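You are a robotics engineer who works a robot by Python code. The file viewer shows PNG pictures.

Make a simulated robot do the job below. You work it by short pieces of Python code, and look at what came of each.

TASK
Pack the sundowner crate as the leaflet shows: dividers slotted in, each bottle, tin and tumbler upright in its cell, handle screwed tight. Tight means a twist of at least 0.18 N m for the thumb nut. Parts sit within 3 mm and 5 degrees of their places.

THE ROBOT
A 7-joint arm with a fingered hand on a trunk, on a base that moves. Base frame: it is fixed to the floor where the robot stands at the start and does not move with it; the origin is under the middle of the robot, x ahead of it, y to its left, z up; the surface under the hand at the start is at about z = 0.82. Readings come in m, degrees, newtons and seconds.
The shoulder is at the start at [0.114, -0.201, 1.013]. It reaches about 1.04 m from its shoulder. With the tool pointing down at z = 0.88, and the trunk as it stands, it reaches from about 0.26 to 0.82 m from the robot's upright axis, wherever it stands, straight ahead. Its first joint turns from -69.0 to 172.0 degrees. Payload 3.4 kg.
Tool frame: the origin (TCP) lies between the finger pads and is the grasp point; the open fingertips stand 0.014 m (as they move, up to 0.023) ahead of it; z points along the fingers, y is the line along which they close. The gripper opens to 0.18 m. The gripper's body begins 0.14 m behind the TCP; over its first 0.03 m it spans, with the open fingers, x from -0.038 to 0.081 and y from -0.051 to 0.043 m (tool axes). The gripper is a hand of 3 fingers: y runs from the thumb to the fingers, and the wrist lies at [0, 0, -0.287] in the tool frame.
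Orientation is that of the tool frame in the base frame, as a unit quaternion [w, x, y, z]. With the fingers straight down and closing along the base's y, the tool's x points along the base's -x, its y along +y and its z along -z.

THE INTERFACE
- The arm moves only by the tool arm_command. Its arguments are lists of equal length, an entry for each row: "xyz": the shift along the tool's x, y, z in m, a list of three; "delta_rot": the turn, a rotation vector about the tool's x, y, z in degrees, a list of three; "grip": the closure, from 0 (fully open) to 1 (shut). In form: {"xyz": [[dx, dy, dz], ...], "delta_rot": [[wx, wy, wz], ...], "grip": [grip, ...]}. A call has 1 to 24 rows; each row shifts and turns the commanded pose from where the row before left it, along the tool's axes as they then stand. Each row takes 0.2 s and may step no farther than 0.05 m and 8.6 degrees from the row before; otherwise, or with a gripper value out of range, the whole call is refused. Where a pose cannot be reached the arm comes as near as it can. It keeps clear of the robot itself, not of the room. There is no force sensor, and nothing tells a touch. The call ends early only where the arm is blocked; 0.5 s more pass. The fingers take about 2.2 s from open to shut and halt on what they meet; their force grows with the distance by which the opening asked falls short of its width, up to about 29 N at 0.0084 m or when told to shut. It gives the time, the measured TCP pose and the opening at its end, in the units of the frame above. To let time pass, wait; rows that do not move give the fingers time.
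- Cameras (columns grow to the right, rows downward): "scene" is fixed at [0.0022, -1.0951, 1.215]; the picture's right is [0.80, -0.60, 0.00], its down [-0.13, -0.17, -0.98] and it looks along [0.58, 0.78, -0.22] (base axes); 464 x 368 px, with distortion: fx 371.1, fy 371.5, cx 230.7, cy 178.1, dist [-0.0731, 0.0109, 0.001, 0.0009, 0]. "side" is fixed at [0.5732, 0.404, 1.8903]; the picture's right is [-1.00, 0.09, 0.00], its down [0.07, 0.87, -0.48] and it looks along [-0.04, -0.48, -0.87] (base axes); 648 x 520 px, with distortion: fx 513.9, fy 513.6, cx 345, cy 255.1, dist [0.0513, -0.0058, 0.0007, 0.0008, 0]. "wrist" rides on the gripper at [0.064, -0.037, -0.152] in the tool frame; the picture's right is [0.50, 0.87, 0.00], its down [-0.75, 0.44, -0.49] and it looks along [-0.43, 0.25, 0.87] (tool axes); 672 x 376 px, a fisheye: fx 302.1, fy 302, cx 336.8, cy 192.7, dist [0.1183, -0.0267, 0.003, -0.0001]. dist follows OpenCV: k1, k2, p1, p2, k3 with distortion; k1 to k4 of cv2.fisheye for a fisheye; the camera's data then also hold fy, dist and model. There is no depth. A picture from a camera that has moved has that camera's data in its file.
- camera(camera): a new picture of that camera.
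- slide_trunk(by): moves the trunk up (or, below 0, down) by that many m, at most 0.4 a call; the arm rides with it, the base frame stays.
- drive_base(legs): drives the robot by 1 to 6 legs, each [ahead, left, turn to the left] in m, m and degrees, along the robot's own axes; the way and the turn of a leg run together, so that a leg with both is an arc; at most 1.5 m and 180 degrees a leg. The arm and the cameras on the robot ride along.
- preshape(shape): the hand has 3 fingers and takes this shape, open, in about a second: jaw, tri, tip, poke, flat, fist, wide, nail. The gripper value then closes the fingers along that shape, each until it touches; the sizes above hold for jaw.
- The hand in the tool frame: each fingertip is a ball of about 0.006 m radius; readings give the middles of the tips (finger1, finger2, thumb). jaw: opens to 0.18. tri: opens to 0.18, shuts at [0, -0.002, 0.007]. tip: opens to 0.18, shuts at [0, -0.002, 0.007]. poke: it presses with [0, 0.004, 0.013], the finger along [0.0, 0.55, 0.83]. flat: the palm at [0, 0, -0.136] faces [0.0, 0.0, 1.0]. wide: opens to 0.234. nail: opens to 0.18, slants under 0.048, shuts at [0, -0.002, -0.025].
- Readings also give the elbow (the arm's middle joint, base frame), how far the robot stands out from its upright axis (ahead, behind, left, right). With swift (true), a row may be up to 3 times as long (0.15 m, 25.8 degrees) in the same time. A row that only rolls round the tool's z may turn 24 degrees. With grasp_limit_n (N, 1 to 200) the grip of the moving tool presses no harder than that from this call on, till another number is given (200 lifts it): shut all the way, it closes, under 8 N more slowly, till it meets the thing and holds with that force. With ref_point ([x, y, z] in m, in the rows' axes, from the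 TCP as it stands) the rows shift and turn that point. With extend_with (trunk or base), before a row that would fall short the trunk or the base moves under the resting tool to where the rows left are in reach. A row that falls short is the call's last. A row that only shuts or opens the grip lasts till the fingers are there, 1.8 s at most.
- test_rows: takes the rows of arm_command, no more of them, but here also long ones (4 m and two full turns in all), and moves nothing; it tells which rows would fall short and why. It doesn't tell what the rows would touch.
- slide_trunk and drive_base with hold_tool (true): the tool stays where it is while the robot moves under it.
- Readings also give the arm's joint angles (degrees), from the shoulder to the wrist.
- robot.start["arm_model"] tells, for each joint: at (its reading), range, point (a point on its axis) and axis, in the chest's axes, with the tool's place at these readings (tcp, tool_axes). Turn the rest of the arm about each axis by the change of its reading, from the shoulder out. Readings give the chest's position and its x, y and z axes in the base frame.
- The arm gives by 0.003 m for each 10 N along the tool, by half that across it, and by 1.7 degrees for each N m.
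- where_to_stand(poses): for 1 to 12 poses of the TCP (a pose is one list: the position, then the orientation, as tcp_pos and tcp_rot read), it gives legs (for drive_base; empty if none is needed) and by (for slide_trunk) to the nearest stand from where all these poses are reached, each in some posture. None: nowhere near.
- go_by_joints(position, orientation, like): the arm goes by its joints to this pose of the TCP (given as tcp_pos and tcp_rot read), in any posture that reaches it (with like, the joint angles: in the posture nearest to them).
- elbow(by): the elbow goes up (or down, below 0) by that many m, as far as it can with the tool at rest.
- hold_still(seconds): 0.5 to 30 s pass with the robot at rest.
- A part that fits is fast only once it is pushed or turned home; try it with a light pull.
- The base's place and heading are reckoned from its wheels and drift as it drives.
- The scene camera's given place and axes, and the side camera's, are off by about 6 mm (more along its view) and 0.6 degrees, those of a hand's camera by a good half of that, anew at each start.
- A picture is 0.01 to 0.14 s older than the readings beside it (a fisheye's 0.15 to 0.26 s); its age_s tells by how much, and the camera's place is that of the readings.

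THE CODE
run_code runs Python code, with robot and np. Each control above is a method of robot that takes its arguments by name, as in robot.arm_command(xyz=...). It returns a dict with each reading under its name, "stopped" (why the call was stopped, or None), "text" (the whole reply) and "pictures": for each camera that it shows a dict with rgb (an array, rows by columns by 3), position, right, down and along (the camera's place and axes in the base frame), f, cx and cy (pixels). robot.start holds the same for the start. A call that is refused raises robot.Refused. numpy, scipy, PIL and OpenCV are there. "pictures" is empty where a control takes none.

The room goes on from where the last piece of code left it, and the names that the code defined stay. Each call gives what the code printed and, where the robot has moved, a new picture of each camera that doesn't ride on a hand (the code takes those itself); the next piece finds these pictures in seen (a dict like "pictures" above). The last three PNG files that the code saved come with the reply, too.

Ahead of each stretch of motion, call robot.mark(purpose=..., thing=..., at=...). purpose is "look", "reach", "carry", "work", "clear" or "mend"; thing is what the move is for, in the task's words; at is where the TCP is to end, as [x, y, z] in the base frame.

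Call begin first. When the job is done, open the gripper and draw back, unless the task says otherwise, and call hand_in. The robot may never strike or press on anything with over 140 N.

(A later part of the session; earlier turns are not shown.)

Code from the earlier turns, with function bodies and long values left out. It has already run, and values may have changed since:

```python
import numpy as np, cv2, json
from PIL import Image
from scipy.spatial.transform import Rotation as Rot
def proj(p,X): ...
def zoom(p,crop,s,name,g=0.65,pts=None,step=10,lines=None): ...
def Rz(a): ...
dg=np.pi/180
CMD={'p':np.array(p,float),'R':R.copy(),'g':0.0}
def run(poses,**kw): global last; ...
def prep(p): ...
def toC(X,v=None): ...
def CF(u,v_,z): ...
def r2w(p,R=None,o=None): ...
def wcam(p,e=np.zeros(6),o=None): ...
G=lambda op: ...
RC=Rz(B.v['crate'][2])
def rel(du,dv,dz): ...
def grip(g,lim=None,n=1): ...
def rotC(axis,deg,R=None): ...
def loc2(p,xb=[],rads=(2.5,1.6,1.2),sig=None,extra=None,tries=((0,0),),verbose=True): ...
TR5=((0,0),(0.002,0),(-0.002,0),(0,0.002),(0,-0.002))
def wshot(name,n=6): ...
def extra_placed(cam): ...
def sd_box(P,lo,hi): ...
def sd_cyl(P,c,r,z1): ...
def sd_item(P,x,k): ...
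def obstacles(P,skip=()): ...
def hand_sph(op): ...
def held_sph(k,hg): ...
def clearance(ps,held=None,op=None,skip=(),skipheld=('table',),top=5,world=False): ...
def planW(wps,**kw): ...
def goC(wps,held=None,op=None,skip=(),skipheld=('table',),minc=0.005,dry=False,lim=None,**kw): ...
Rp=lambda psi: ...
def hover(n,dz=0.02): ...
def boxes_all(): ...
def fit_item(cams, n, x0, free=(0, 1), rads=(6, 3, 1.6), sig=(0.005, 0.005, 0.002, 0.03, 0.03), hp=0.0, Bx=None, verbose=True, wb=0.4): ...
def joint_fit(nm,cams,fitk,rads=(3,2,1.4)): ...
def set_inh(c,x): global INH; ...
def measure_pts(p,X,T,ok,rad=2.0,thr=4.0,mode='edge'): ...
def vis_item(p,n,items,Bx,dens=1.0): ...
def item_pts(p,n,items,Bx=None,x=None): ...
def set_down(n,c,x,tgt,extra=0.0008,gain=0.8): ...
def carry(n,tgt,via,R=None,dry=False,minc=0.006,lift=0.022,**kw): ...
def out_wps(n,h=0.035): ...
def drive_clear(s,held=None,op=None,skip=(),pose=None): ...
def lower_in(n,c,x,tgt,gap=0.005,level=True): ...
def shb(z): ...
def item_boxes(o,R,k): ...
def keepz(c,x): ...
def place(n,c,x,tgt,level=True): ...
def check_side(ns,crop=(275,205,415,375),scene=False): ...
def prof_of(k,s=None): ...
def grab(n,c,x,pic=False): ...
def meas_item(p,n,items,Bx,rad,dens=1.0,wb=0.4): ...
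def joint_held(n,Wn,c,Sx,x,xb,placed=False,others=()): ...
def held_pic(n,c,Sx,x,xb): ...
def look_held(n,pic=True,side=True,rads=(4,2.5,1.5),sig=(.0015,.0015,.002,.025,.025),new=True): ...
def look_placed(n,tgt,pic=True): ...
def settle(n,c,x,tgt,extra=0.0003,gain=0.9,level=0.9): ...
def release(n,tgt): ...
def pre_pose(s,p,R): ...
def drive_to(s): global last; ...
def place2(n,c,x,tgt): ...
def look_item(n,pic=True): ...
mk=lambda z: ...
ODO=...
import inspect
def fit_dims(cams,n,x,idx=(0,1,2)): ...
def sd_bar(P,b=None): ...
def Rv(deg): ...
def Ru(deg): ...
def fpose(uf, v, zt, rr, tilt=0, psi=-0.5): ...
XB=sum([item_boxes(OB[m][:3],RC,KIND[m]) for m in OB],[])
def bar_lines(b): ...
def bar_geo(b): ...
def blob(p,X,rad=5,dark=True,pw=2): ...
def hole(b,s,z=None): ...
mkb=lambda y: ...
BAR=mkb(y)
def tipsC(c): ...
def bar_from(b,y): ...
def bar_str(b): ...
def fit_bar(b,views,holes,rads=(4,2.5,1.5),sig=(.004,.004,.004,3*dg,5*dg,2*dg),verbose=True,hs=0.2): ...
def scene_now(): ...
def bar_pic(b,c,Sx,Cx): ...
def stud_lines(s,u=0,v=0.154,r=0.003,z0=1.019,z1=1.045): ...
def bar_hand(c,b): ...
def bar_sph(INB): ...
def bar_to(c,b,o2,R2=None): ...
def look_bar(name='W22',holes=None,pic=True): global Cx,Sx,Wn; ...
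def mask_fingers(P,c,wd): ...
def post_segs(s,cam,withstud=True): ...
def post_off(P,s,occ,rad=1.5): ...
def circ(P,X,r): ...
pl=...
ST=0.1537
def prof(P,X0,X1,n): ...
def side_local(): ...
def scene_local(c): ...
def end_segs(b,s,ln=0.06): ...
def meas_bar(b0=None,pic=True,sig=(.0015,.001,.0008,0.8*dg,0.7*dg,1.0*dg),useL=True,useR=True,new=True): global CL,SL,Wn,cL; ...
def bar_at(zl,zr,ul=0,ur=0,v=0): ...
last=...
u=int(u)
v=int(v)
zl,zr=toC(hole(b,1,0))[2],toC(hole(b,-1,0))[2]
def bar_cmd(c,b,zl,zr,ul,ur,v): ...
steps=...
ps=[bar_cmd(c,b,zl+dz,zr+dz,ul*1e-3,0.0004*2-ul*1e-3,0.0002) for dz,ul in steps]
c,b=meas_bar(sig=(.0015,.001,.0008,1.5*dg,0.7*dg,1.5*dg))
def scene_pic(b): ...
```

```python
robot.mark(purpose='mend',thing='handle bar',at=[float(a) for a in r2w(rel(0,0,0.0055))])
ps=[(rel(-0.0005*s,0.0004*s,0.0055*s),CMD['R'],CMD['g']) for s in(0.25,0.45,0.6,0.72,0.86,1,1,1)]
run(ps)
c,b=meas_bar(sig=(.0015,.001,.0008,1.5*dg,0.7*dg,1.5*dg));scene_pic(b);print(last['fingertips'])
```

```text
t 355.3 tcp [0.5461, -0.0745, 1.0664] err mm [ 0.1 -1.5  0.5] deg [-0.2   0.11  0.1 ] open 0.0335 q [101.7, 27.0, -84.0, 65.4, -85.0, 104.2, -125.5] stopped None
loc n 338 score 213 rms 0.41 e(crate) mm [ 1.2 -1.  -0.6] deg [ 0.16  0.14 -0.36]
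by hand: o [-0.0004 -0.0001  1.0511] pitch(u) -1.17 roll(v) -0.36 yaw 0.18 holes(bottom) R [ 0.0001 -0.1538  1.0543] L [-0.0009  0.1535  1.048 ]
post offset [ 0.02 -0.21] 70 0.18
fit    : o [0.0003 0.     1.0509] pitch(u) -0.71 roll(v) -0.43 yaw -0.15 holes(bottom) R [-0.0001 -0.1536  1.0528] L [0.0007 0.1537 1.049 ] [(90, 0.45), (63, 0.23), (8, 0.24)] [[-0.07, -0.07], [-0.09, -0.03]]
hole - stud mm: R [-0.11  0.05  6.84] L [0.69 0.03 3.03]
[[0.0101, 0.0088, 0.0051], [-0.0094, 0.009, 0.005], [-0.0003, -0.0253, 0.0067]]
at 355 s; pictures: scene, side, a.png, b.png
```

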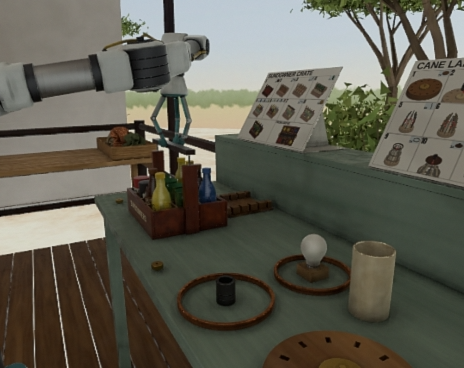

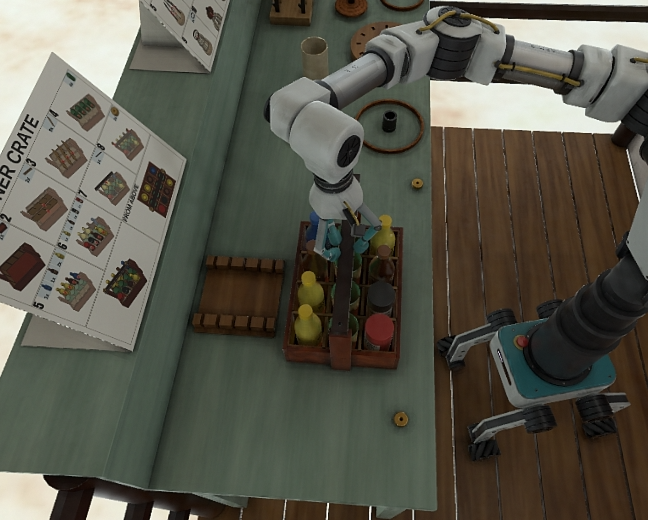

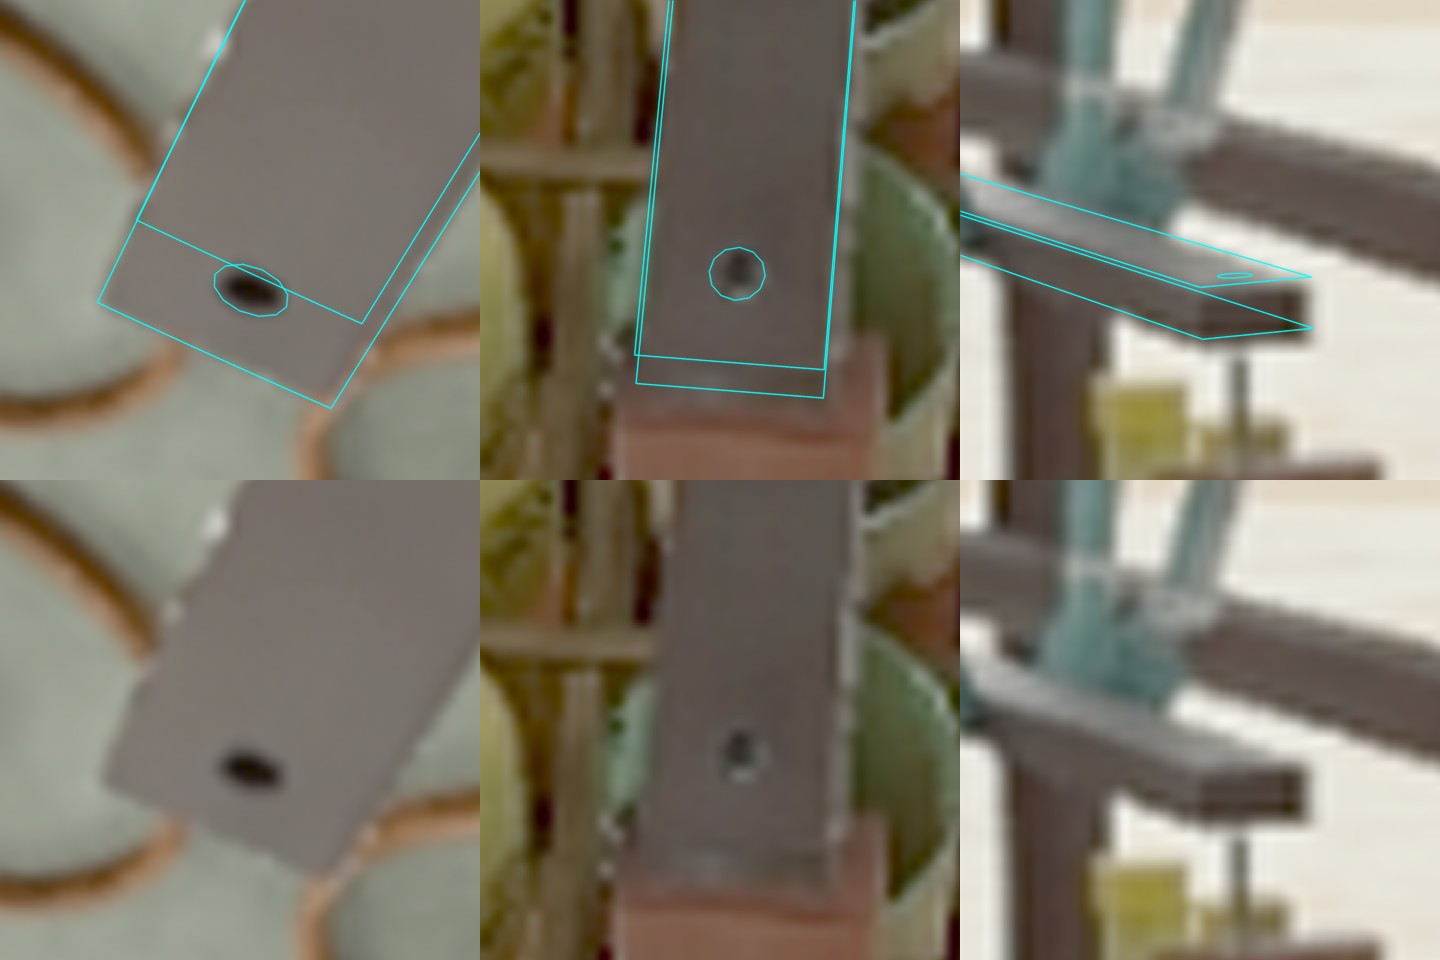

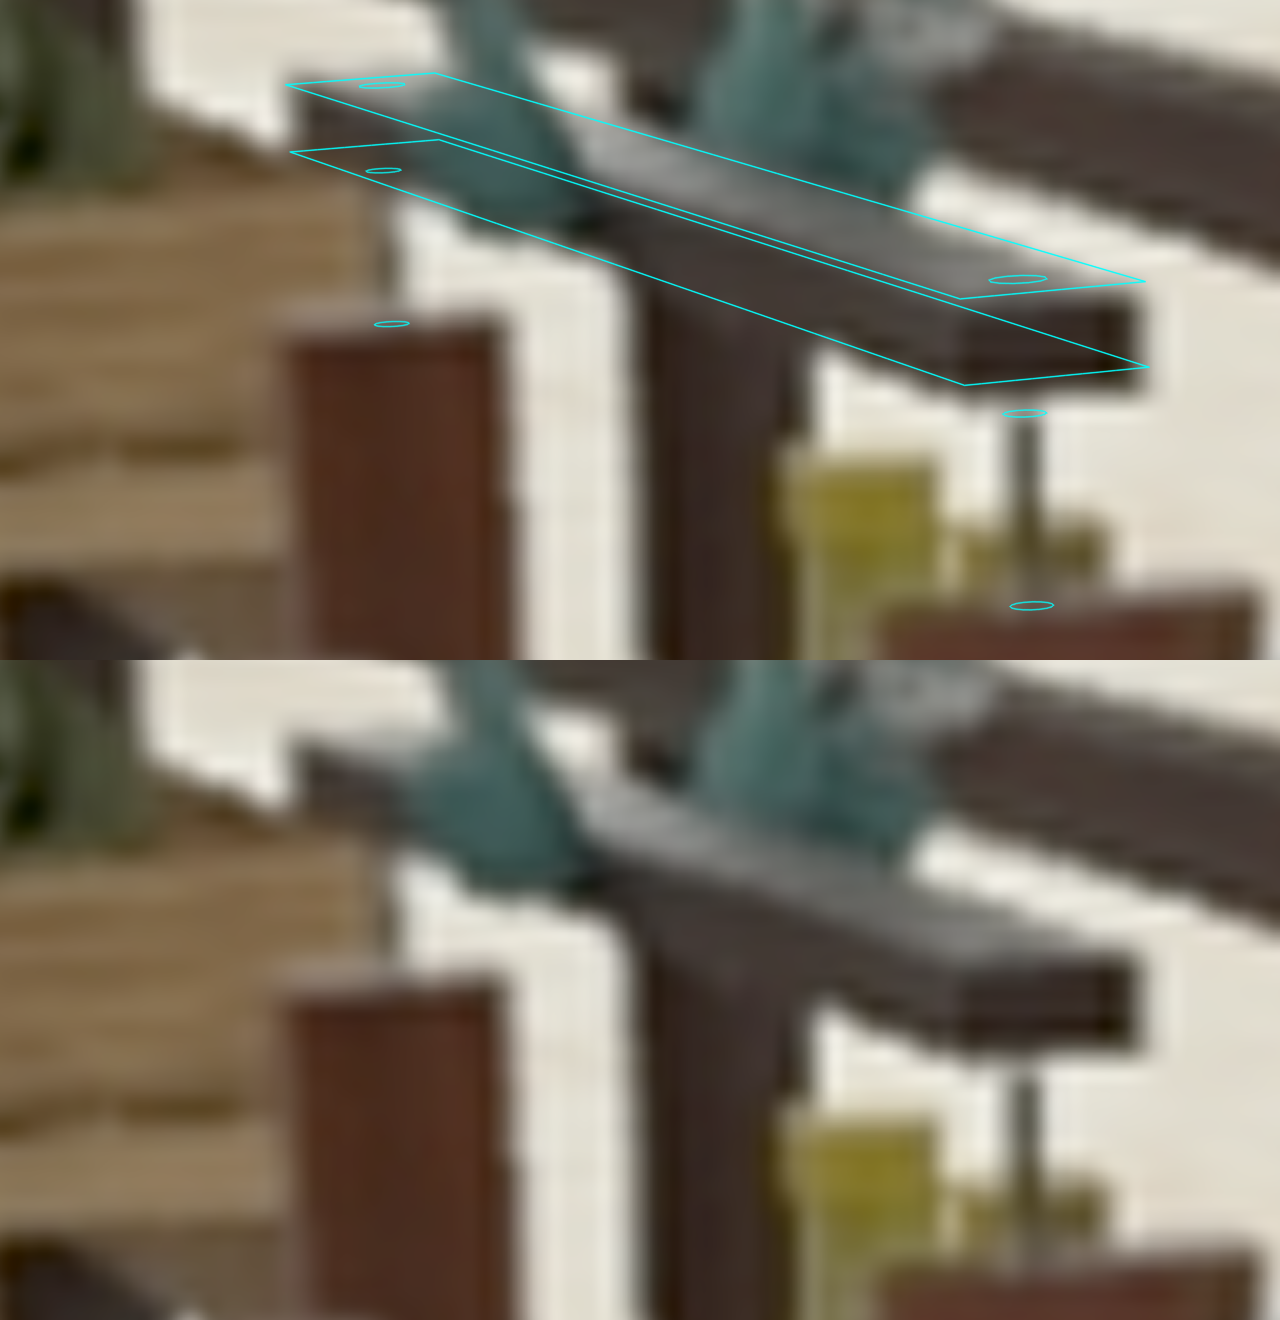

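```python
INB=bar_hand(c,b)
robot.mark(purpose='carry',thing='handle bar',at=[float(a) for a in CF(0.008,0,1.034)])
R1=rotC([0,0,1],0.1)
ps=[(rel(-0.0002,0,-0.006*s),R1,CMD['g']) for s in(0.17,0.33,0.5,0.67,0.83,1,1,1)]
run(ps)
c,b=meas_bar(sig=(.0015,.001,.0008,1.5*dg,0.7*dg,1.5*dg));scene_pic(b);print(last['fingertips'])
```

```text
t 357.1 tcp [0.544, -0.0746, 1.0618] err mm [-1.8 -1.6  1.9] deg [-0.21  0.11  0.  ] open 0.0335 q [103.6, 27.3, -86.9, 65.9, -82.7, 102.9, -125.3] stopped None
loc n 371 score 225 rms 0.44 e(crate) mm [-0.2  0.6 -0.5] deg [-0.02  0.26 -0.28]
by hand: o [-0.0004  0.0011  1.0457] pitch(u) -0.91 roll(v) -0.43 yaw -0.11 holes(bottom) R [-0.0007 -0.1526  1.0481] L [-0.0001  0.1548  1.0432]
post offset [ 0.   -0.08] 72 0.24
fit    : o [-0.0003  0.0018  1.0454] pitch(u) -1.91 roll(v) -0.56 yaw -0.08 holes(bottom) R [-0.0005 -0.1518  1.0505] L [-0.      0.1554  1.0402] [(87, 0.46), (66, 0.23), (5, 0.13)] [[0.05, -0.05], [-0.15, -0.09]]
hole - stud mm: R [-0.54  1.88  4.51] L [-0.04  1.7  -5.76]
[[0.0101, 0.0088, 0.0051], [-0.0094, 0.009, 0.005], [-0.0003, -0.0253, 0.0067]]
at 357 s; pictures: scene, side, a.png, b.png
```

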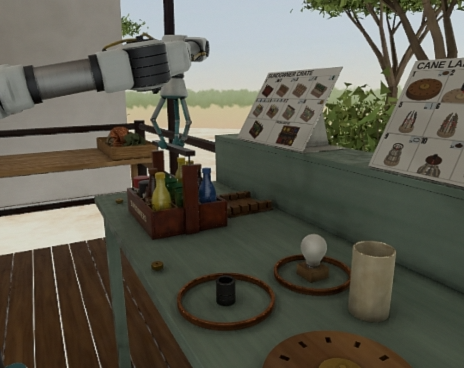

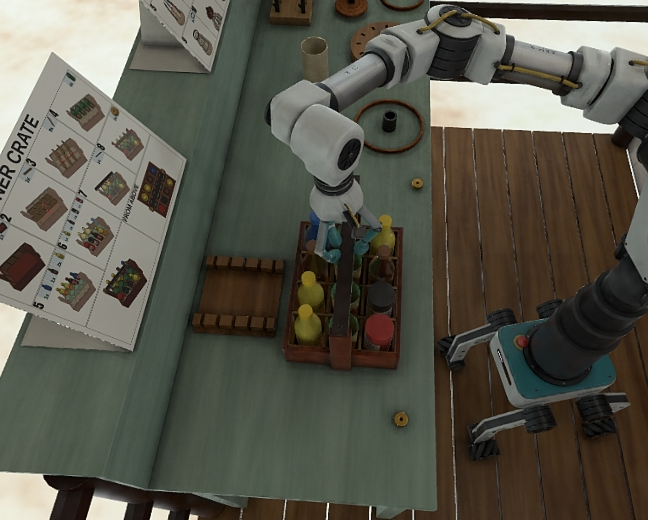

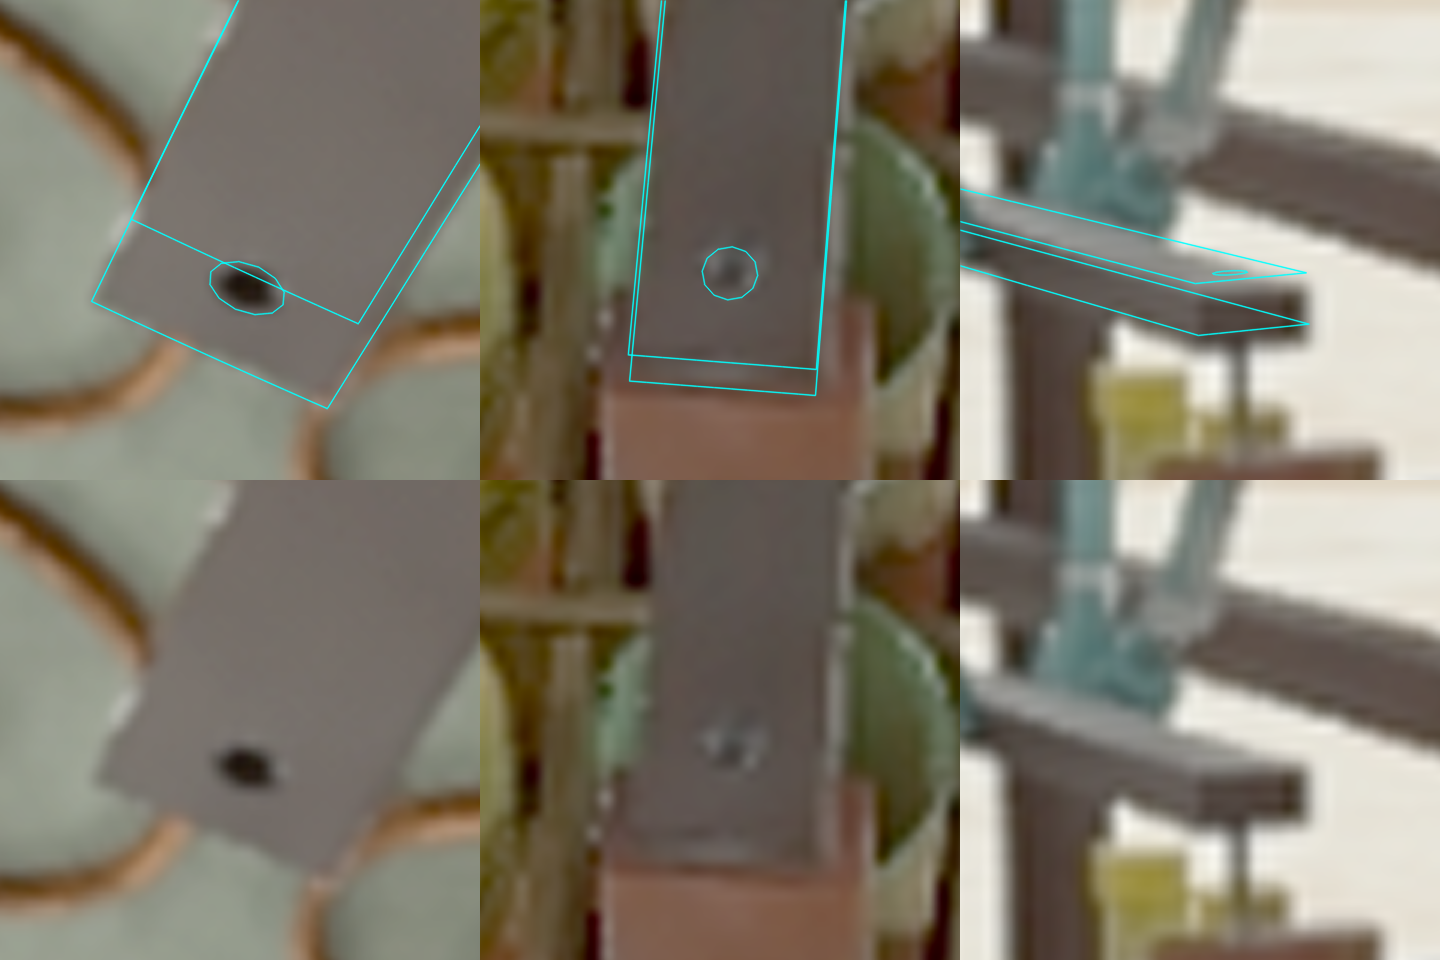

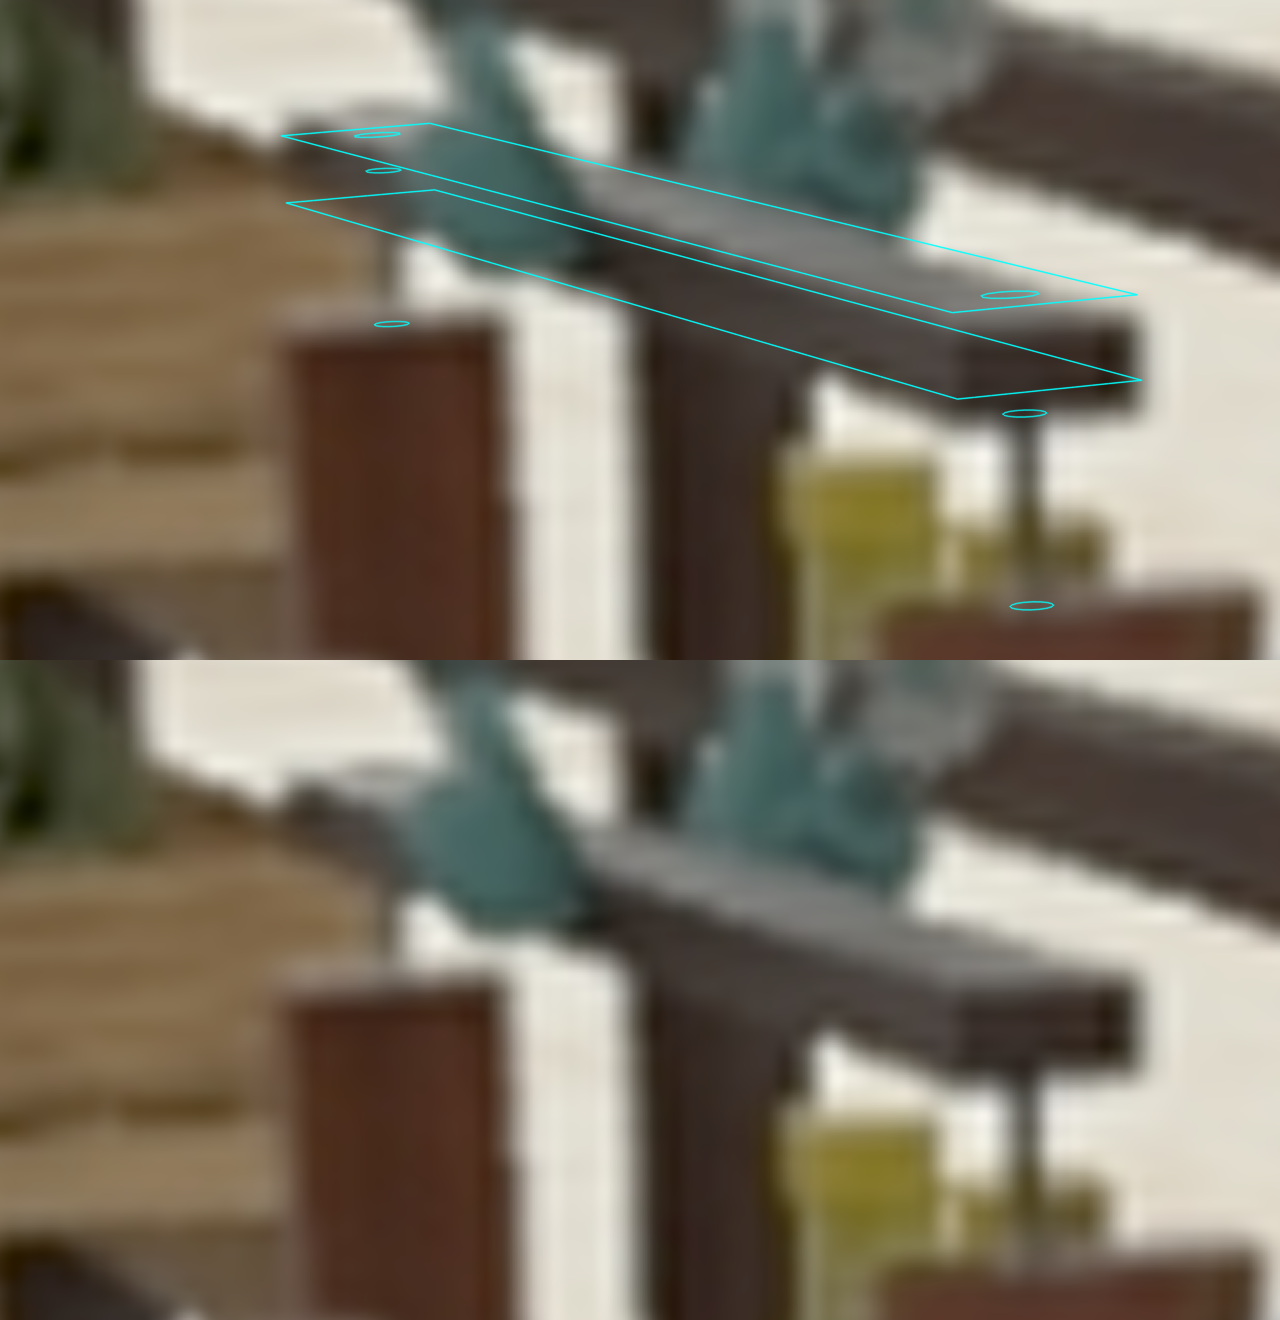

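```python
INB=bar_hand(c,b);piv=CMD['p']+CMD['R']@INB[0]+[0,0,0.008];R0=CMD['R'].copy();p0=CMD['p'].copy();ps=[]
for s in(0.2,0.4,0.6,0.8,1,1,1):
    R1=rotC([1,0,0],0.7*s,R0);ps.append((piv+R1@R0.T@(p0-piv)+Rz(-ODO[2])@RC@np.array([0.0006,-0.002,-0.0003])*s,R1,CMD['g']))
run(ps)
c,b=meas_bar(sig=(.0015,.0006,.0008,1.5*dg,0.7*dg,1.5*dg),useL=False);scene_pic(b);print(last['fingertips'])
```

```text
t 358.8 tcp [0.5462, -0.075, 1.0601] err mm [0.1 0.1 0.5] deg [-0.26 -0.15  0.39] open 0.0334 q [103.4, 28.0, -86.6, 66.6, -82.8, 102.4, -125.8] stopped None
loc n 337 score 212 rms 0.41 e(crate) mm [-0.5  0.5  0.4] deg [ 0.02  0.09 -0.21]
by hand: o [ 0.0001 -0.      1.0445] pitch(u) -1.31 roll(v) -0.86 yaw 0.40 holes(bottom) R [ 0.0011 -0.1537  1.048 ] L [-0.001   0.1536  1.0409]
post offset [ 0.15 -0.33] 74 0.31
fit    : o [ 0.0004 -0.0002  1.0445] pitch(u) -1.16 roll(v) -0.98 yaw 0.02 holes(bottom) R [ 0.0004 -0.1538  1.0476] L [0.0004 0.1535 1.0414] [(93, 0.46), (68, 0.27), (5, 0.15)] [[0.03, -0.07]]
hole - stud mm: R [ 0.42 -0.14  1.62] L [ 0.37 -0.2  -4.6 ]
[[0.0101, 0.0088, 0.0051], [-0.0086, 0.0089, 0.0053], [-0.0003, -0.0253, 0.0067]]
at 359 s; pictures: scene, side, a.png, b.png
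```

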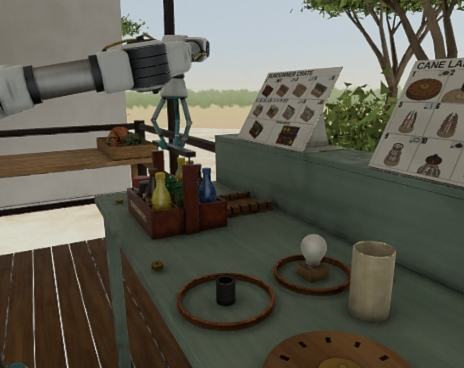

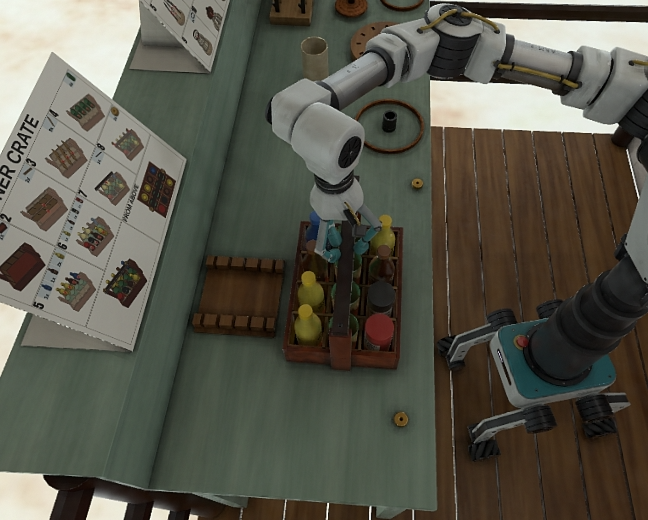

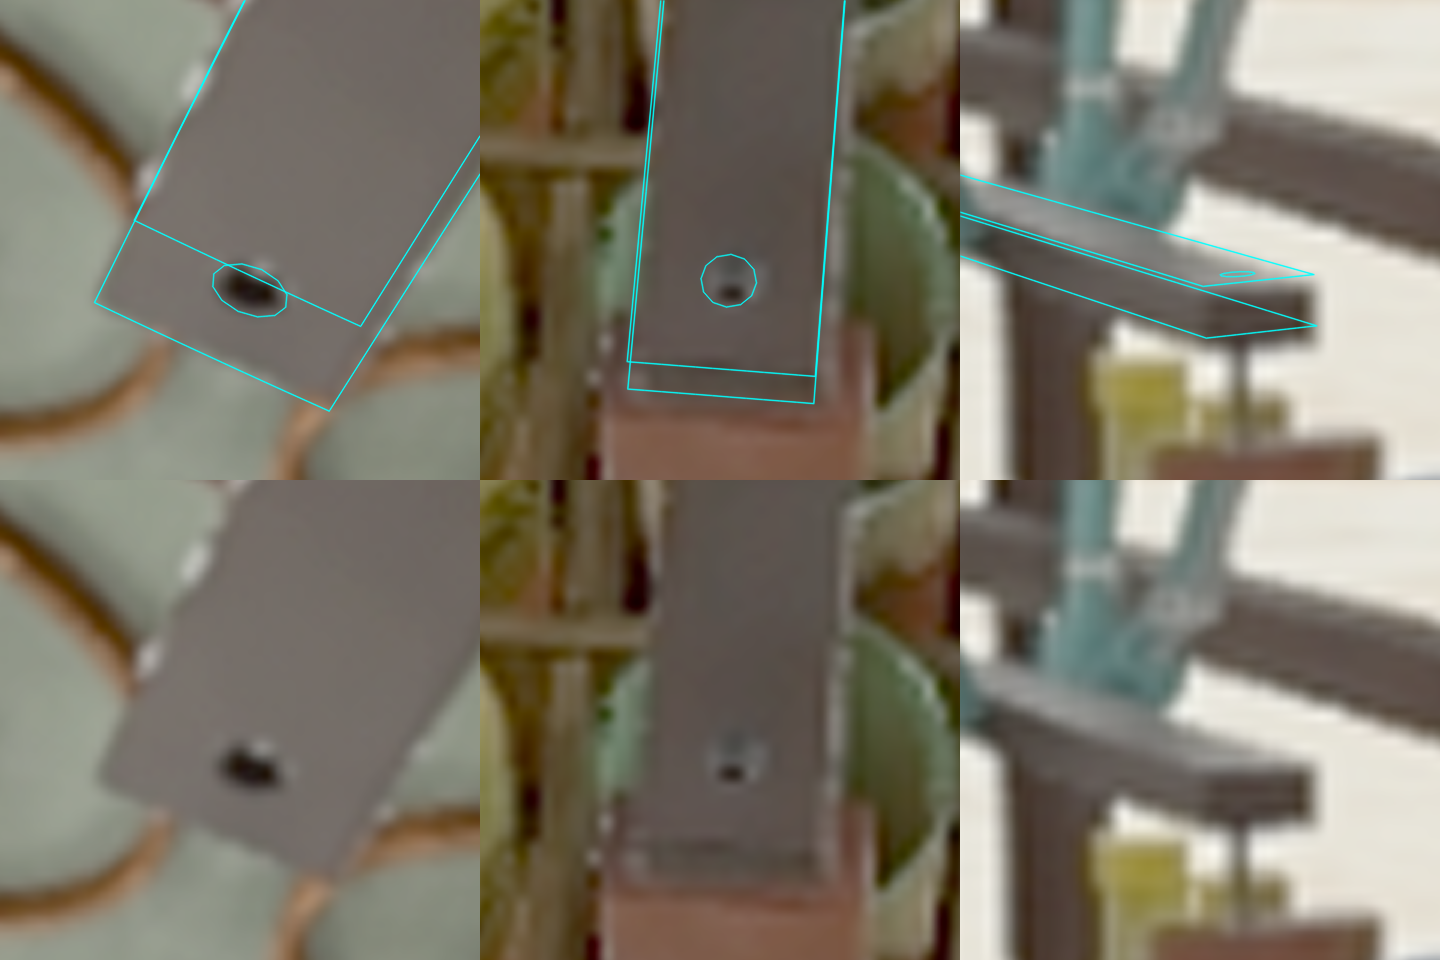

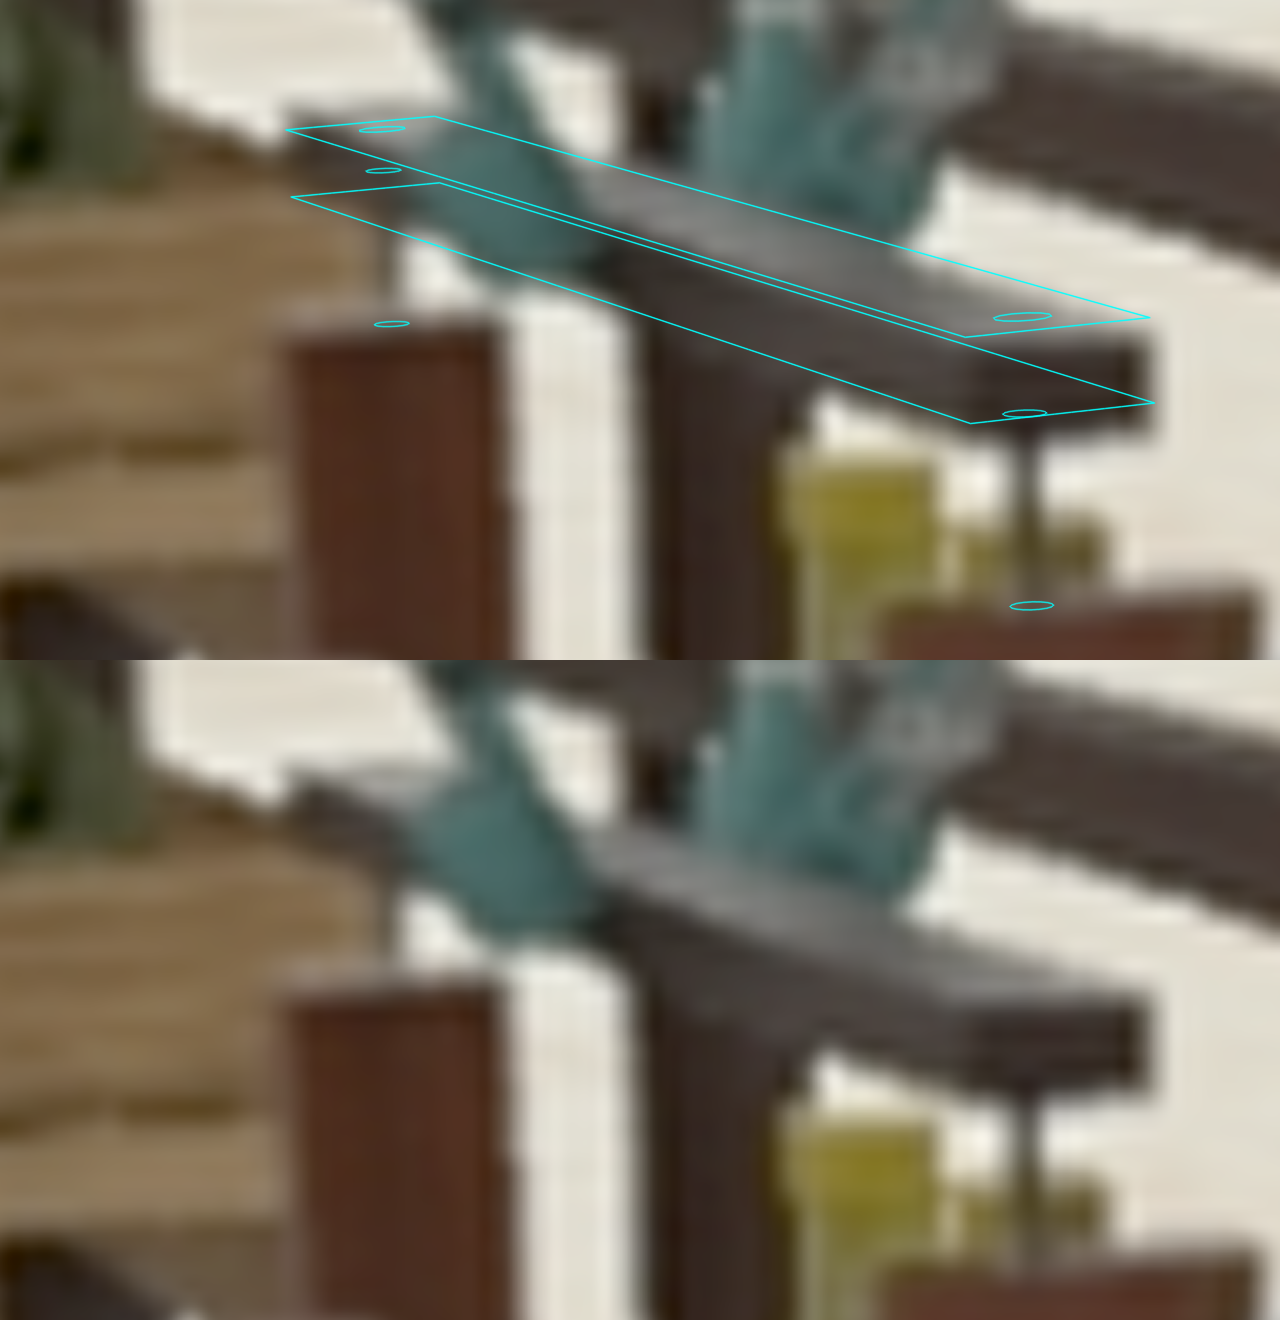

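```python
INB=bar_hand(c,b);piv=CMD['p']+CMD['R']@INB[0]+[0,0,0.008];R0=CMD['R'].copy();p0=CMD['p'].copy();ps=[]
for dz in(1.5,4,7,10.5,14,17.5,20.5,22.5,24,24.8,24.8):
    s=min(1,dz/10);R1=rotC([0,1,0],0.6*s,rotC([1,0,0],0.7*s,R0));ps.append((piv+R1@R0.T@(p0-piv)+Rz(-ODO[2])@RC@np.array([0,0.0005*s,-dz*1e-3]),R1,CMD['g']))
run(ps)
c,b=meas_bar(sig=(.0015,.0006,.0015,1.5*dg,0.7*dg,1.5*dg),useL=False,useR=False);scene_pic(b);print(last['fingertips'])
```

```text
t 361.3 tcp [0.5454, -0.0755, 1.038] err mm [-0.8 -0.8  3.3] deg [-0.03 -0.06  0.38] open 0.0334 q [101.2, 28.9, -86.6, 67.4, -83.0, 100.4, -125.9] stopped None
loc n 400 score 253 rms 0.39 e(crate) mm [ 0.6 -0.6 -1.8] deg [ 0.18  0.26 -0.31]
by hand: o [ 0.0004 -0.0003  1.0222] pitch(u) 0.08 roll(v) -0.17 yaw -0.16 holes(bottom) R [ 0.    -0.154  1.022] L [0.0008 0.1534 1.0224]
post offset [ 0.12 -0.11] 150 0.27
fit    : o [-0.0002 -0.0001  1.022 ] pitch(u) -0.78 roll(v) -0.07 yaw -0.13 holes(bottom) R [-0.0005 -0.1538  1.0241] L [0.0002 0.1536 1.0199] [(88, 0.69), (72, 0.22), (8, 0.18)] []
hole - stud mm: R [ -0.52  -0.09 -21.94] L [  0.2   -0.12 -26.13]
[[0.0101, 0.0088, 0.0051], [-0.0081, 0.009, 0.0053], [-0.0003, -0.0253, 0.0067]]
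at 361 s; pictures: scene, side, a.png, b.png
```

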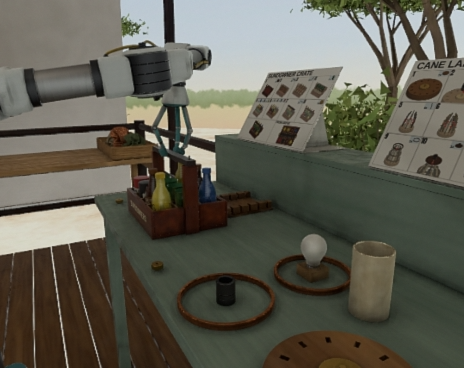

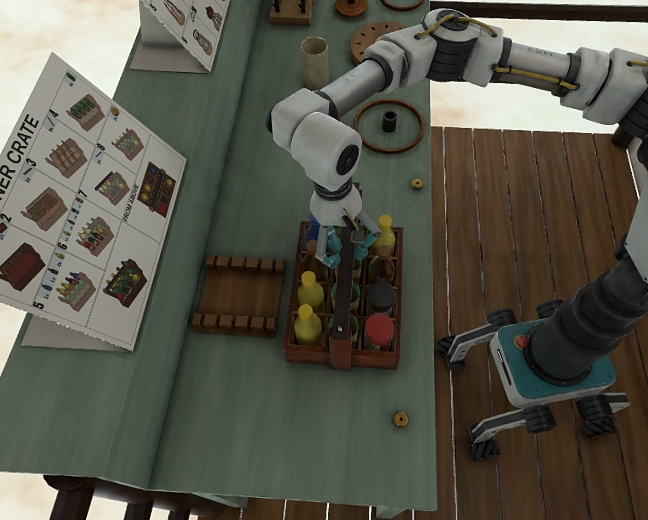

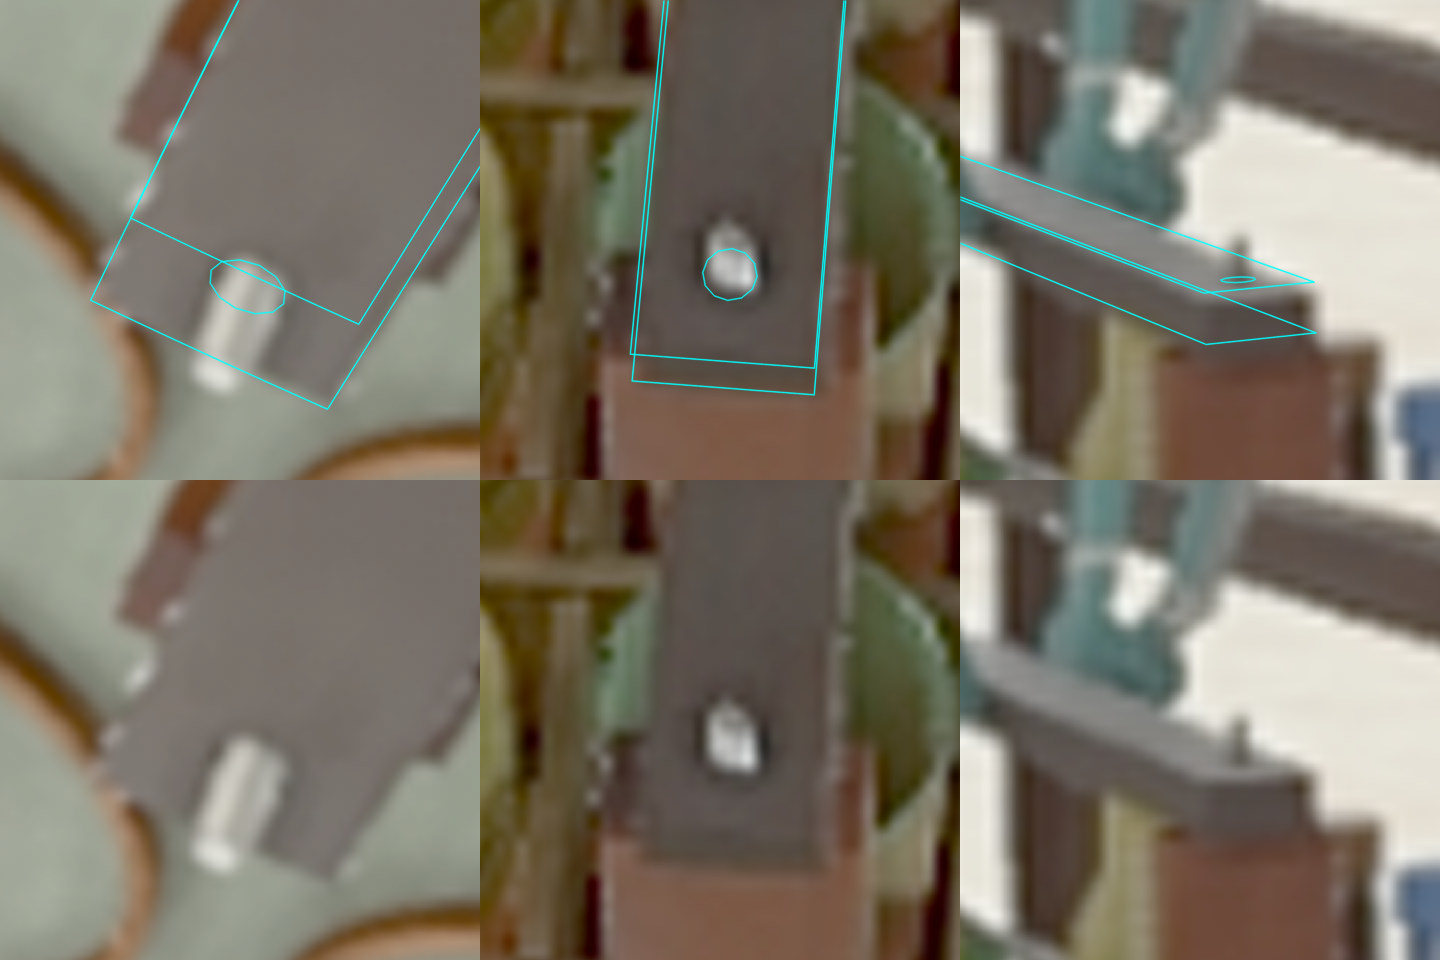

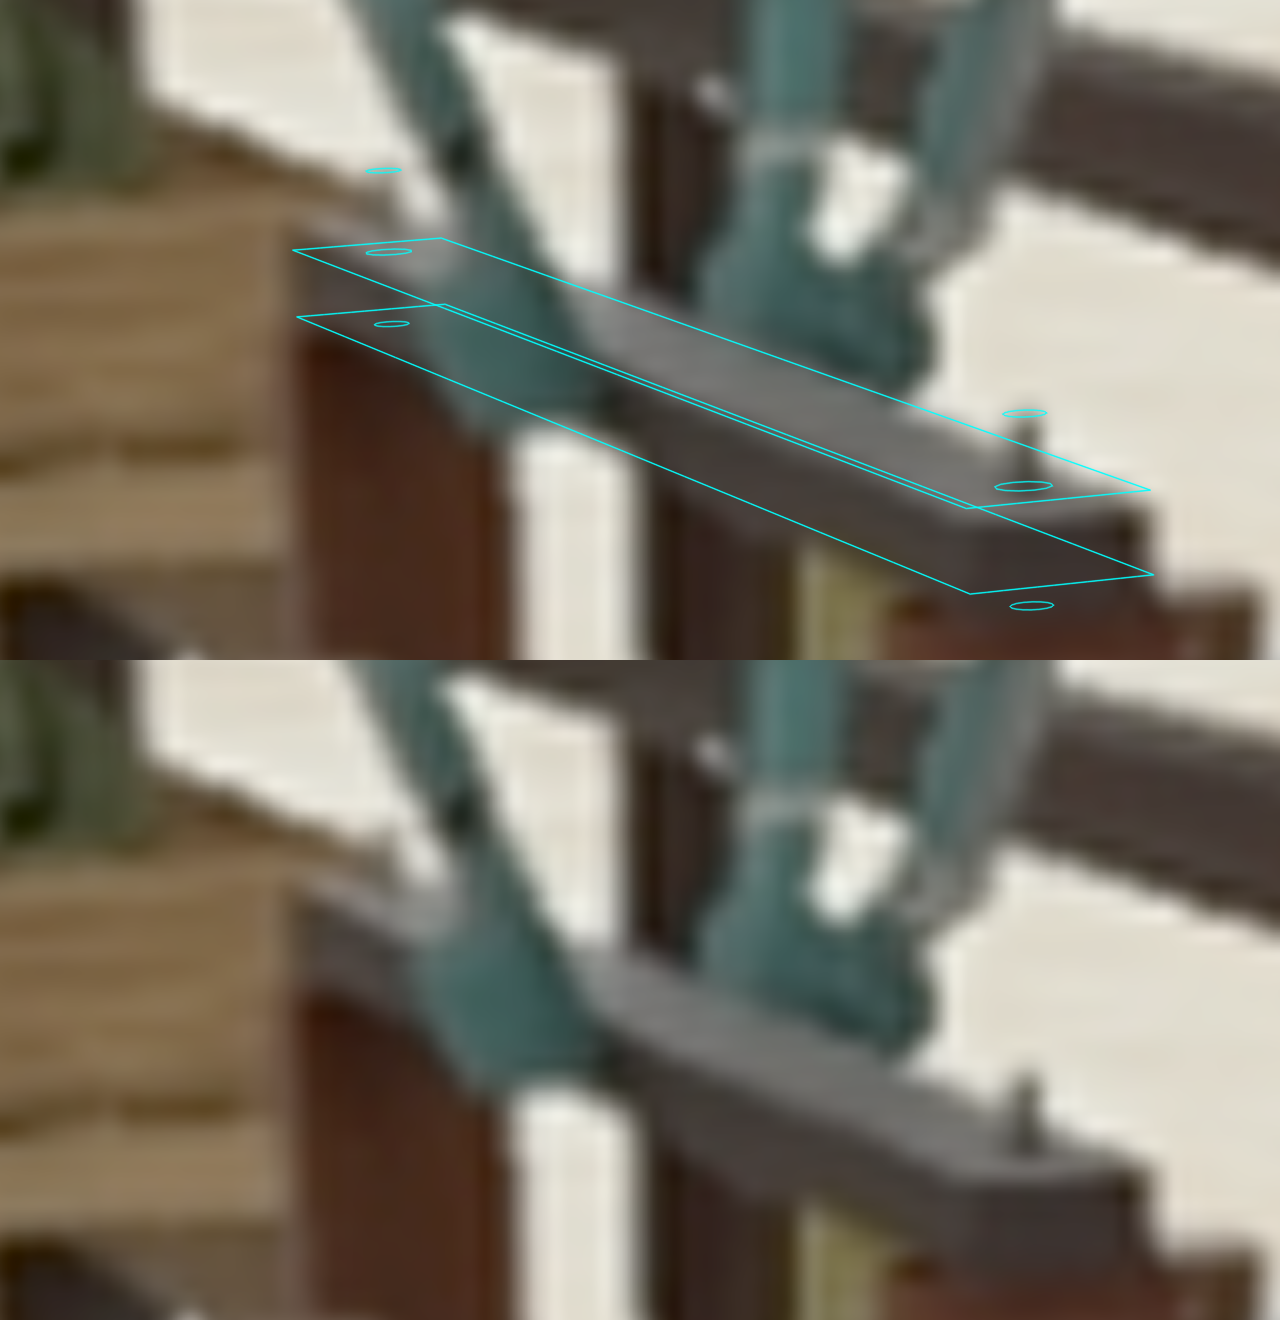

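```python
robot.mark(purpose='clear',thing='handle bar',at=[float(a) for a in r2w(rel(0,0,0.035))])
grip(G(0.056));BARON=True
Wn=wshot('W24');BAR=dict(BAR,o=CF(0,0,1.0195),R=RC,T=0.014);XB2=XB+bar_geo(BAR)[1]
c=loc2(Wn,XB2,tries=TR5,extra=extra_placed);print(tipsC(c).round(4))
u,v=proj(c,CF(0,-ST,1.035))[0];u=int(u);v=int(v)
Image.fromarray(np.hstack([zoom(c,(u-40,v-45,u+45,v+25),9,'a.png',step=0,lines=L) for L in(bar_lines(BAR)+stud_lines(-1,v=ST,z0=1.0335,z1=1.046)+pl,None)])).save('a.png')
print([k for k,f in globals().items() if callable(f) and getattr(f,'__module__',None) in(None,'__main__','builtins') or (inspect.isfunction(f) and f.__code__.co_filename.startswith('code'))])
```

```text
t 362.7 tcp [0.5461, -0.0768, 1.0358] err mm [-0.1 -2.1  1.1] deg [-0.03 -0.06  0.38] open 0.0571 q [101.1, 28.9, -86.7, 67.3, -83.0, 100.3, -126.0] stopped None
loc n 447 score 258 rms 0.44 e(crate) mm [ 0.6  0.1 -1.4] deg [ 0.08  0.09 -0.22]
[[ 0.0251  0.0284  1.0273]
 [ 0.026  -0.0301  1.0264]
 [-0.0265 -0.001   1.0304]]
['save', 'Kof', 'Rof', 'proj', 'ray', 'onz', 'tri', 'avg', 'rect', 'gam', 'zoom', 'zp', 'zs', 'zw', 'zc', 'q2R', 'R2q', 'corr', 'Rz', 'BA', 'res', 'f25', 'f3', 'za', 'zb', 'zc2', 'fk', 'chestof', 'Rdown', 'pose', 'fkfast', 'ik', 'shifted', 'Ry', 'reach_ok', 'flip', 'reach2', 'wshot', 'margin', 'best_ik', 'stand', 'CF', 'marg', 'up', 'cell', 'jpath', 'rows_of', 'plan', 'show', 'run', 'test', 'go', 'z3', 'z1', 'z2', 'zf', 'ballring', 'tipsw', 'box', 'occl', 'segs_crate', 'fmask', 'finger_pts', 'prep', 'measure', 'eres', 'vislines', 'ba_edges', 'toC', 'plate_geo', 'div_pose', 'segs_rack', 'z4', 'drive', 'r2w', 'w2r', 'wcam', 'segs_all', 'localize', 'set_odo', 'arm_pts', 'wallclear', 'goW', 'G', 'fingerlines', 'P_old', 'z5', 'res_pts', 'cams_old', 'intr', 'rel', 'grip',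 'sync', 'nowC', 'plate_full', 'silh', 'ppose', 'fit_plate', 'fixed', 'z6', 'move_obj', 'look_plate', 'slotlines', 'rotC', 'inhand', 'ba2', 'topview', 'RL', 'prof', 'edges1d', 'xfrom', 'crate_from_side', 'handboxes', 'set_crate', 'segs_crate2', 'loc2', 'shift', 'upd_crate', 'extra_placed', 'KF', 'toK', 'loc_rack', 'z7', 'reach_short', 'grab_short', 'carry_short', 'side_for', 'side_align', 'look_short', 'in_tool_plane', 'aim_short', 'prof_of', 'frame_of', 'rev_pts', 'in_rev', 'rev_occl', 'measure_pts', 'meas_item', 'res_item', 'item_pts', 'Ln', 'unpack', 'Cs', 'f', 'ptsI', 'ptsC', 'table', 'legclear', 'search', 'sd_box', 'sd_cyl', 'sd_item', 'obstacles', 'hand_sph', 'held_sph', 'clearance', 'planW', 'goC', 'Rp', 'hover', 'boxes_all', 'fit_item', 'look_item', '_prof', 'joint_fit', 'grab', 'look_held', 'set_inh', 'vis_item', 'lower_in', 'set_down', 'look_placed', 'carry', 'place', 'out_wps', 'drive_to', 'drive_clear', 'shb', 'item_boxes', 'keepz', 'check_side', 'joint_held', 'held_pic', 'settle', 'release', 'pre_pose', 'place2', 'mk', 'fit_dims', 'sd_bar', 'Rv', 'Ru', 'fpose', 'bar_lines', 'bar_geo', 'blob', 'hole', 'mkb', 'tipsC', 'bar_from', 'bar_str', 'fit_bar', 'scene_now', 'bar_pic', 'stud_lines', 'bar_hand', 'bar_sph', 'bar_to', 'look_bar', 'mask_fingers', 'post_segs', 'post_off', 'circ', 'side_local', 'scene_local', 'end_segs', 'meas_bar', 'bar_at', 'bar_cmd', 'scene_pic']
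at 363 s; pictures: scene, side, a.png
```

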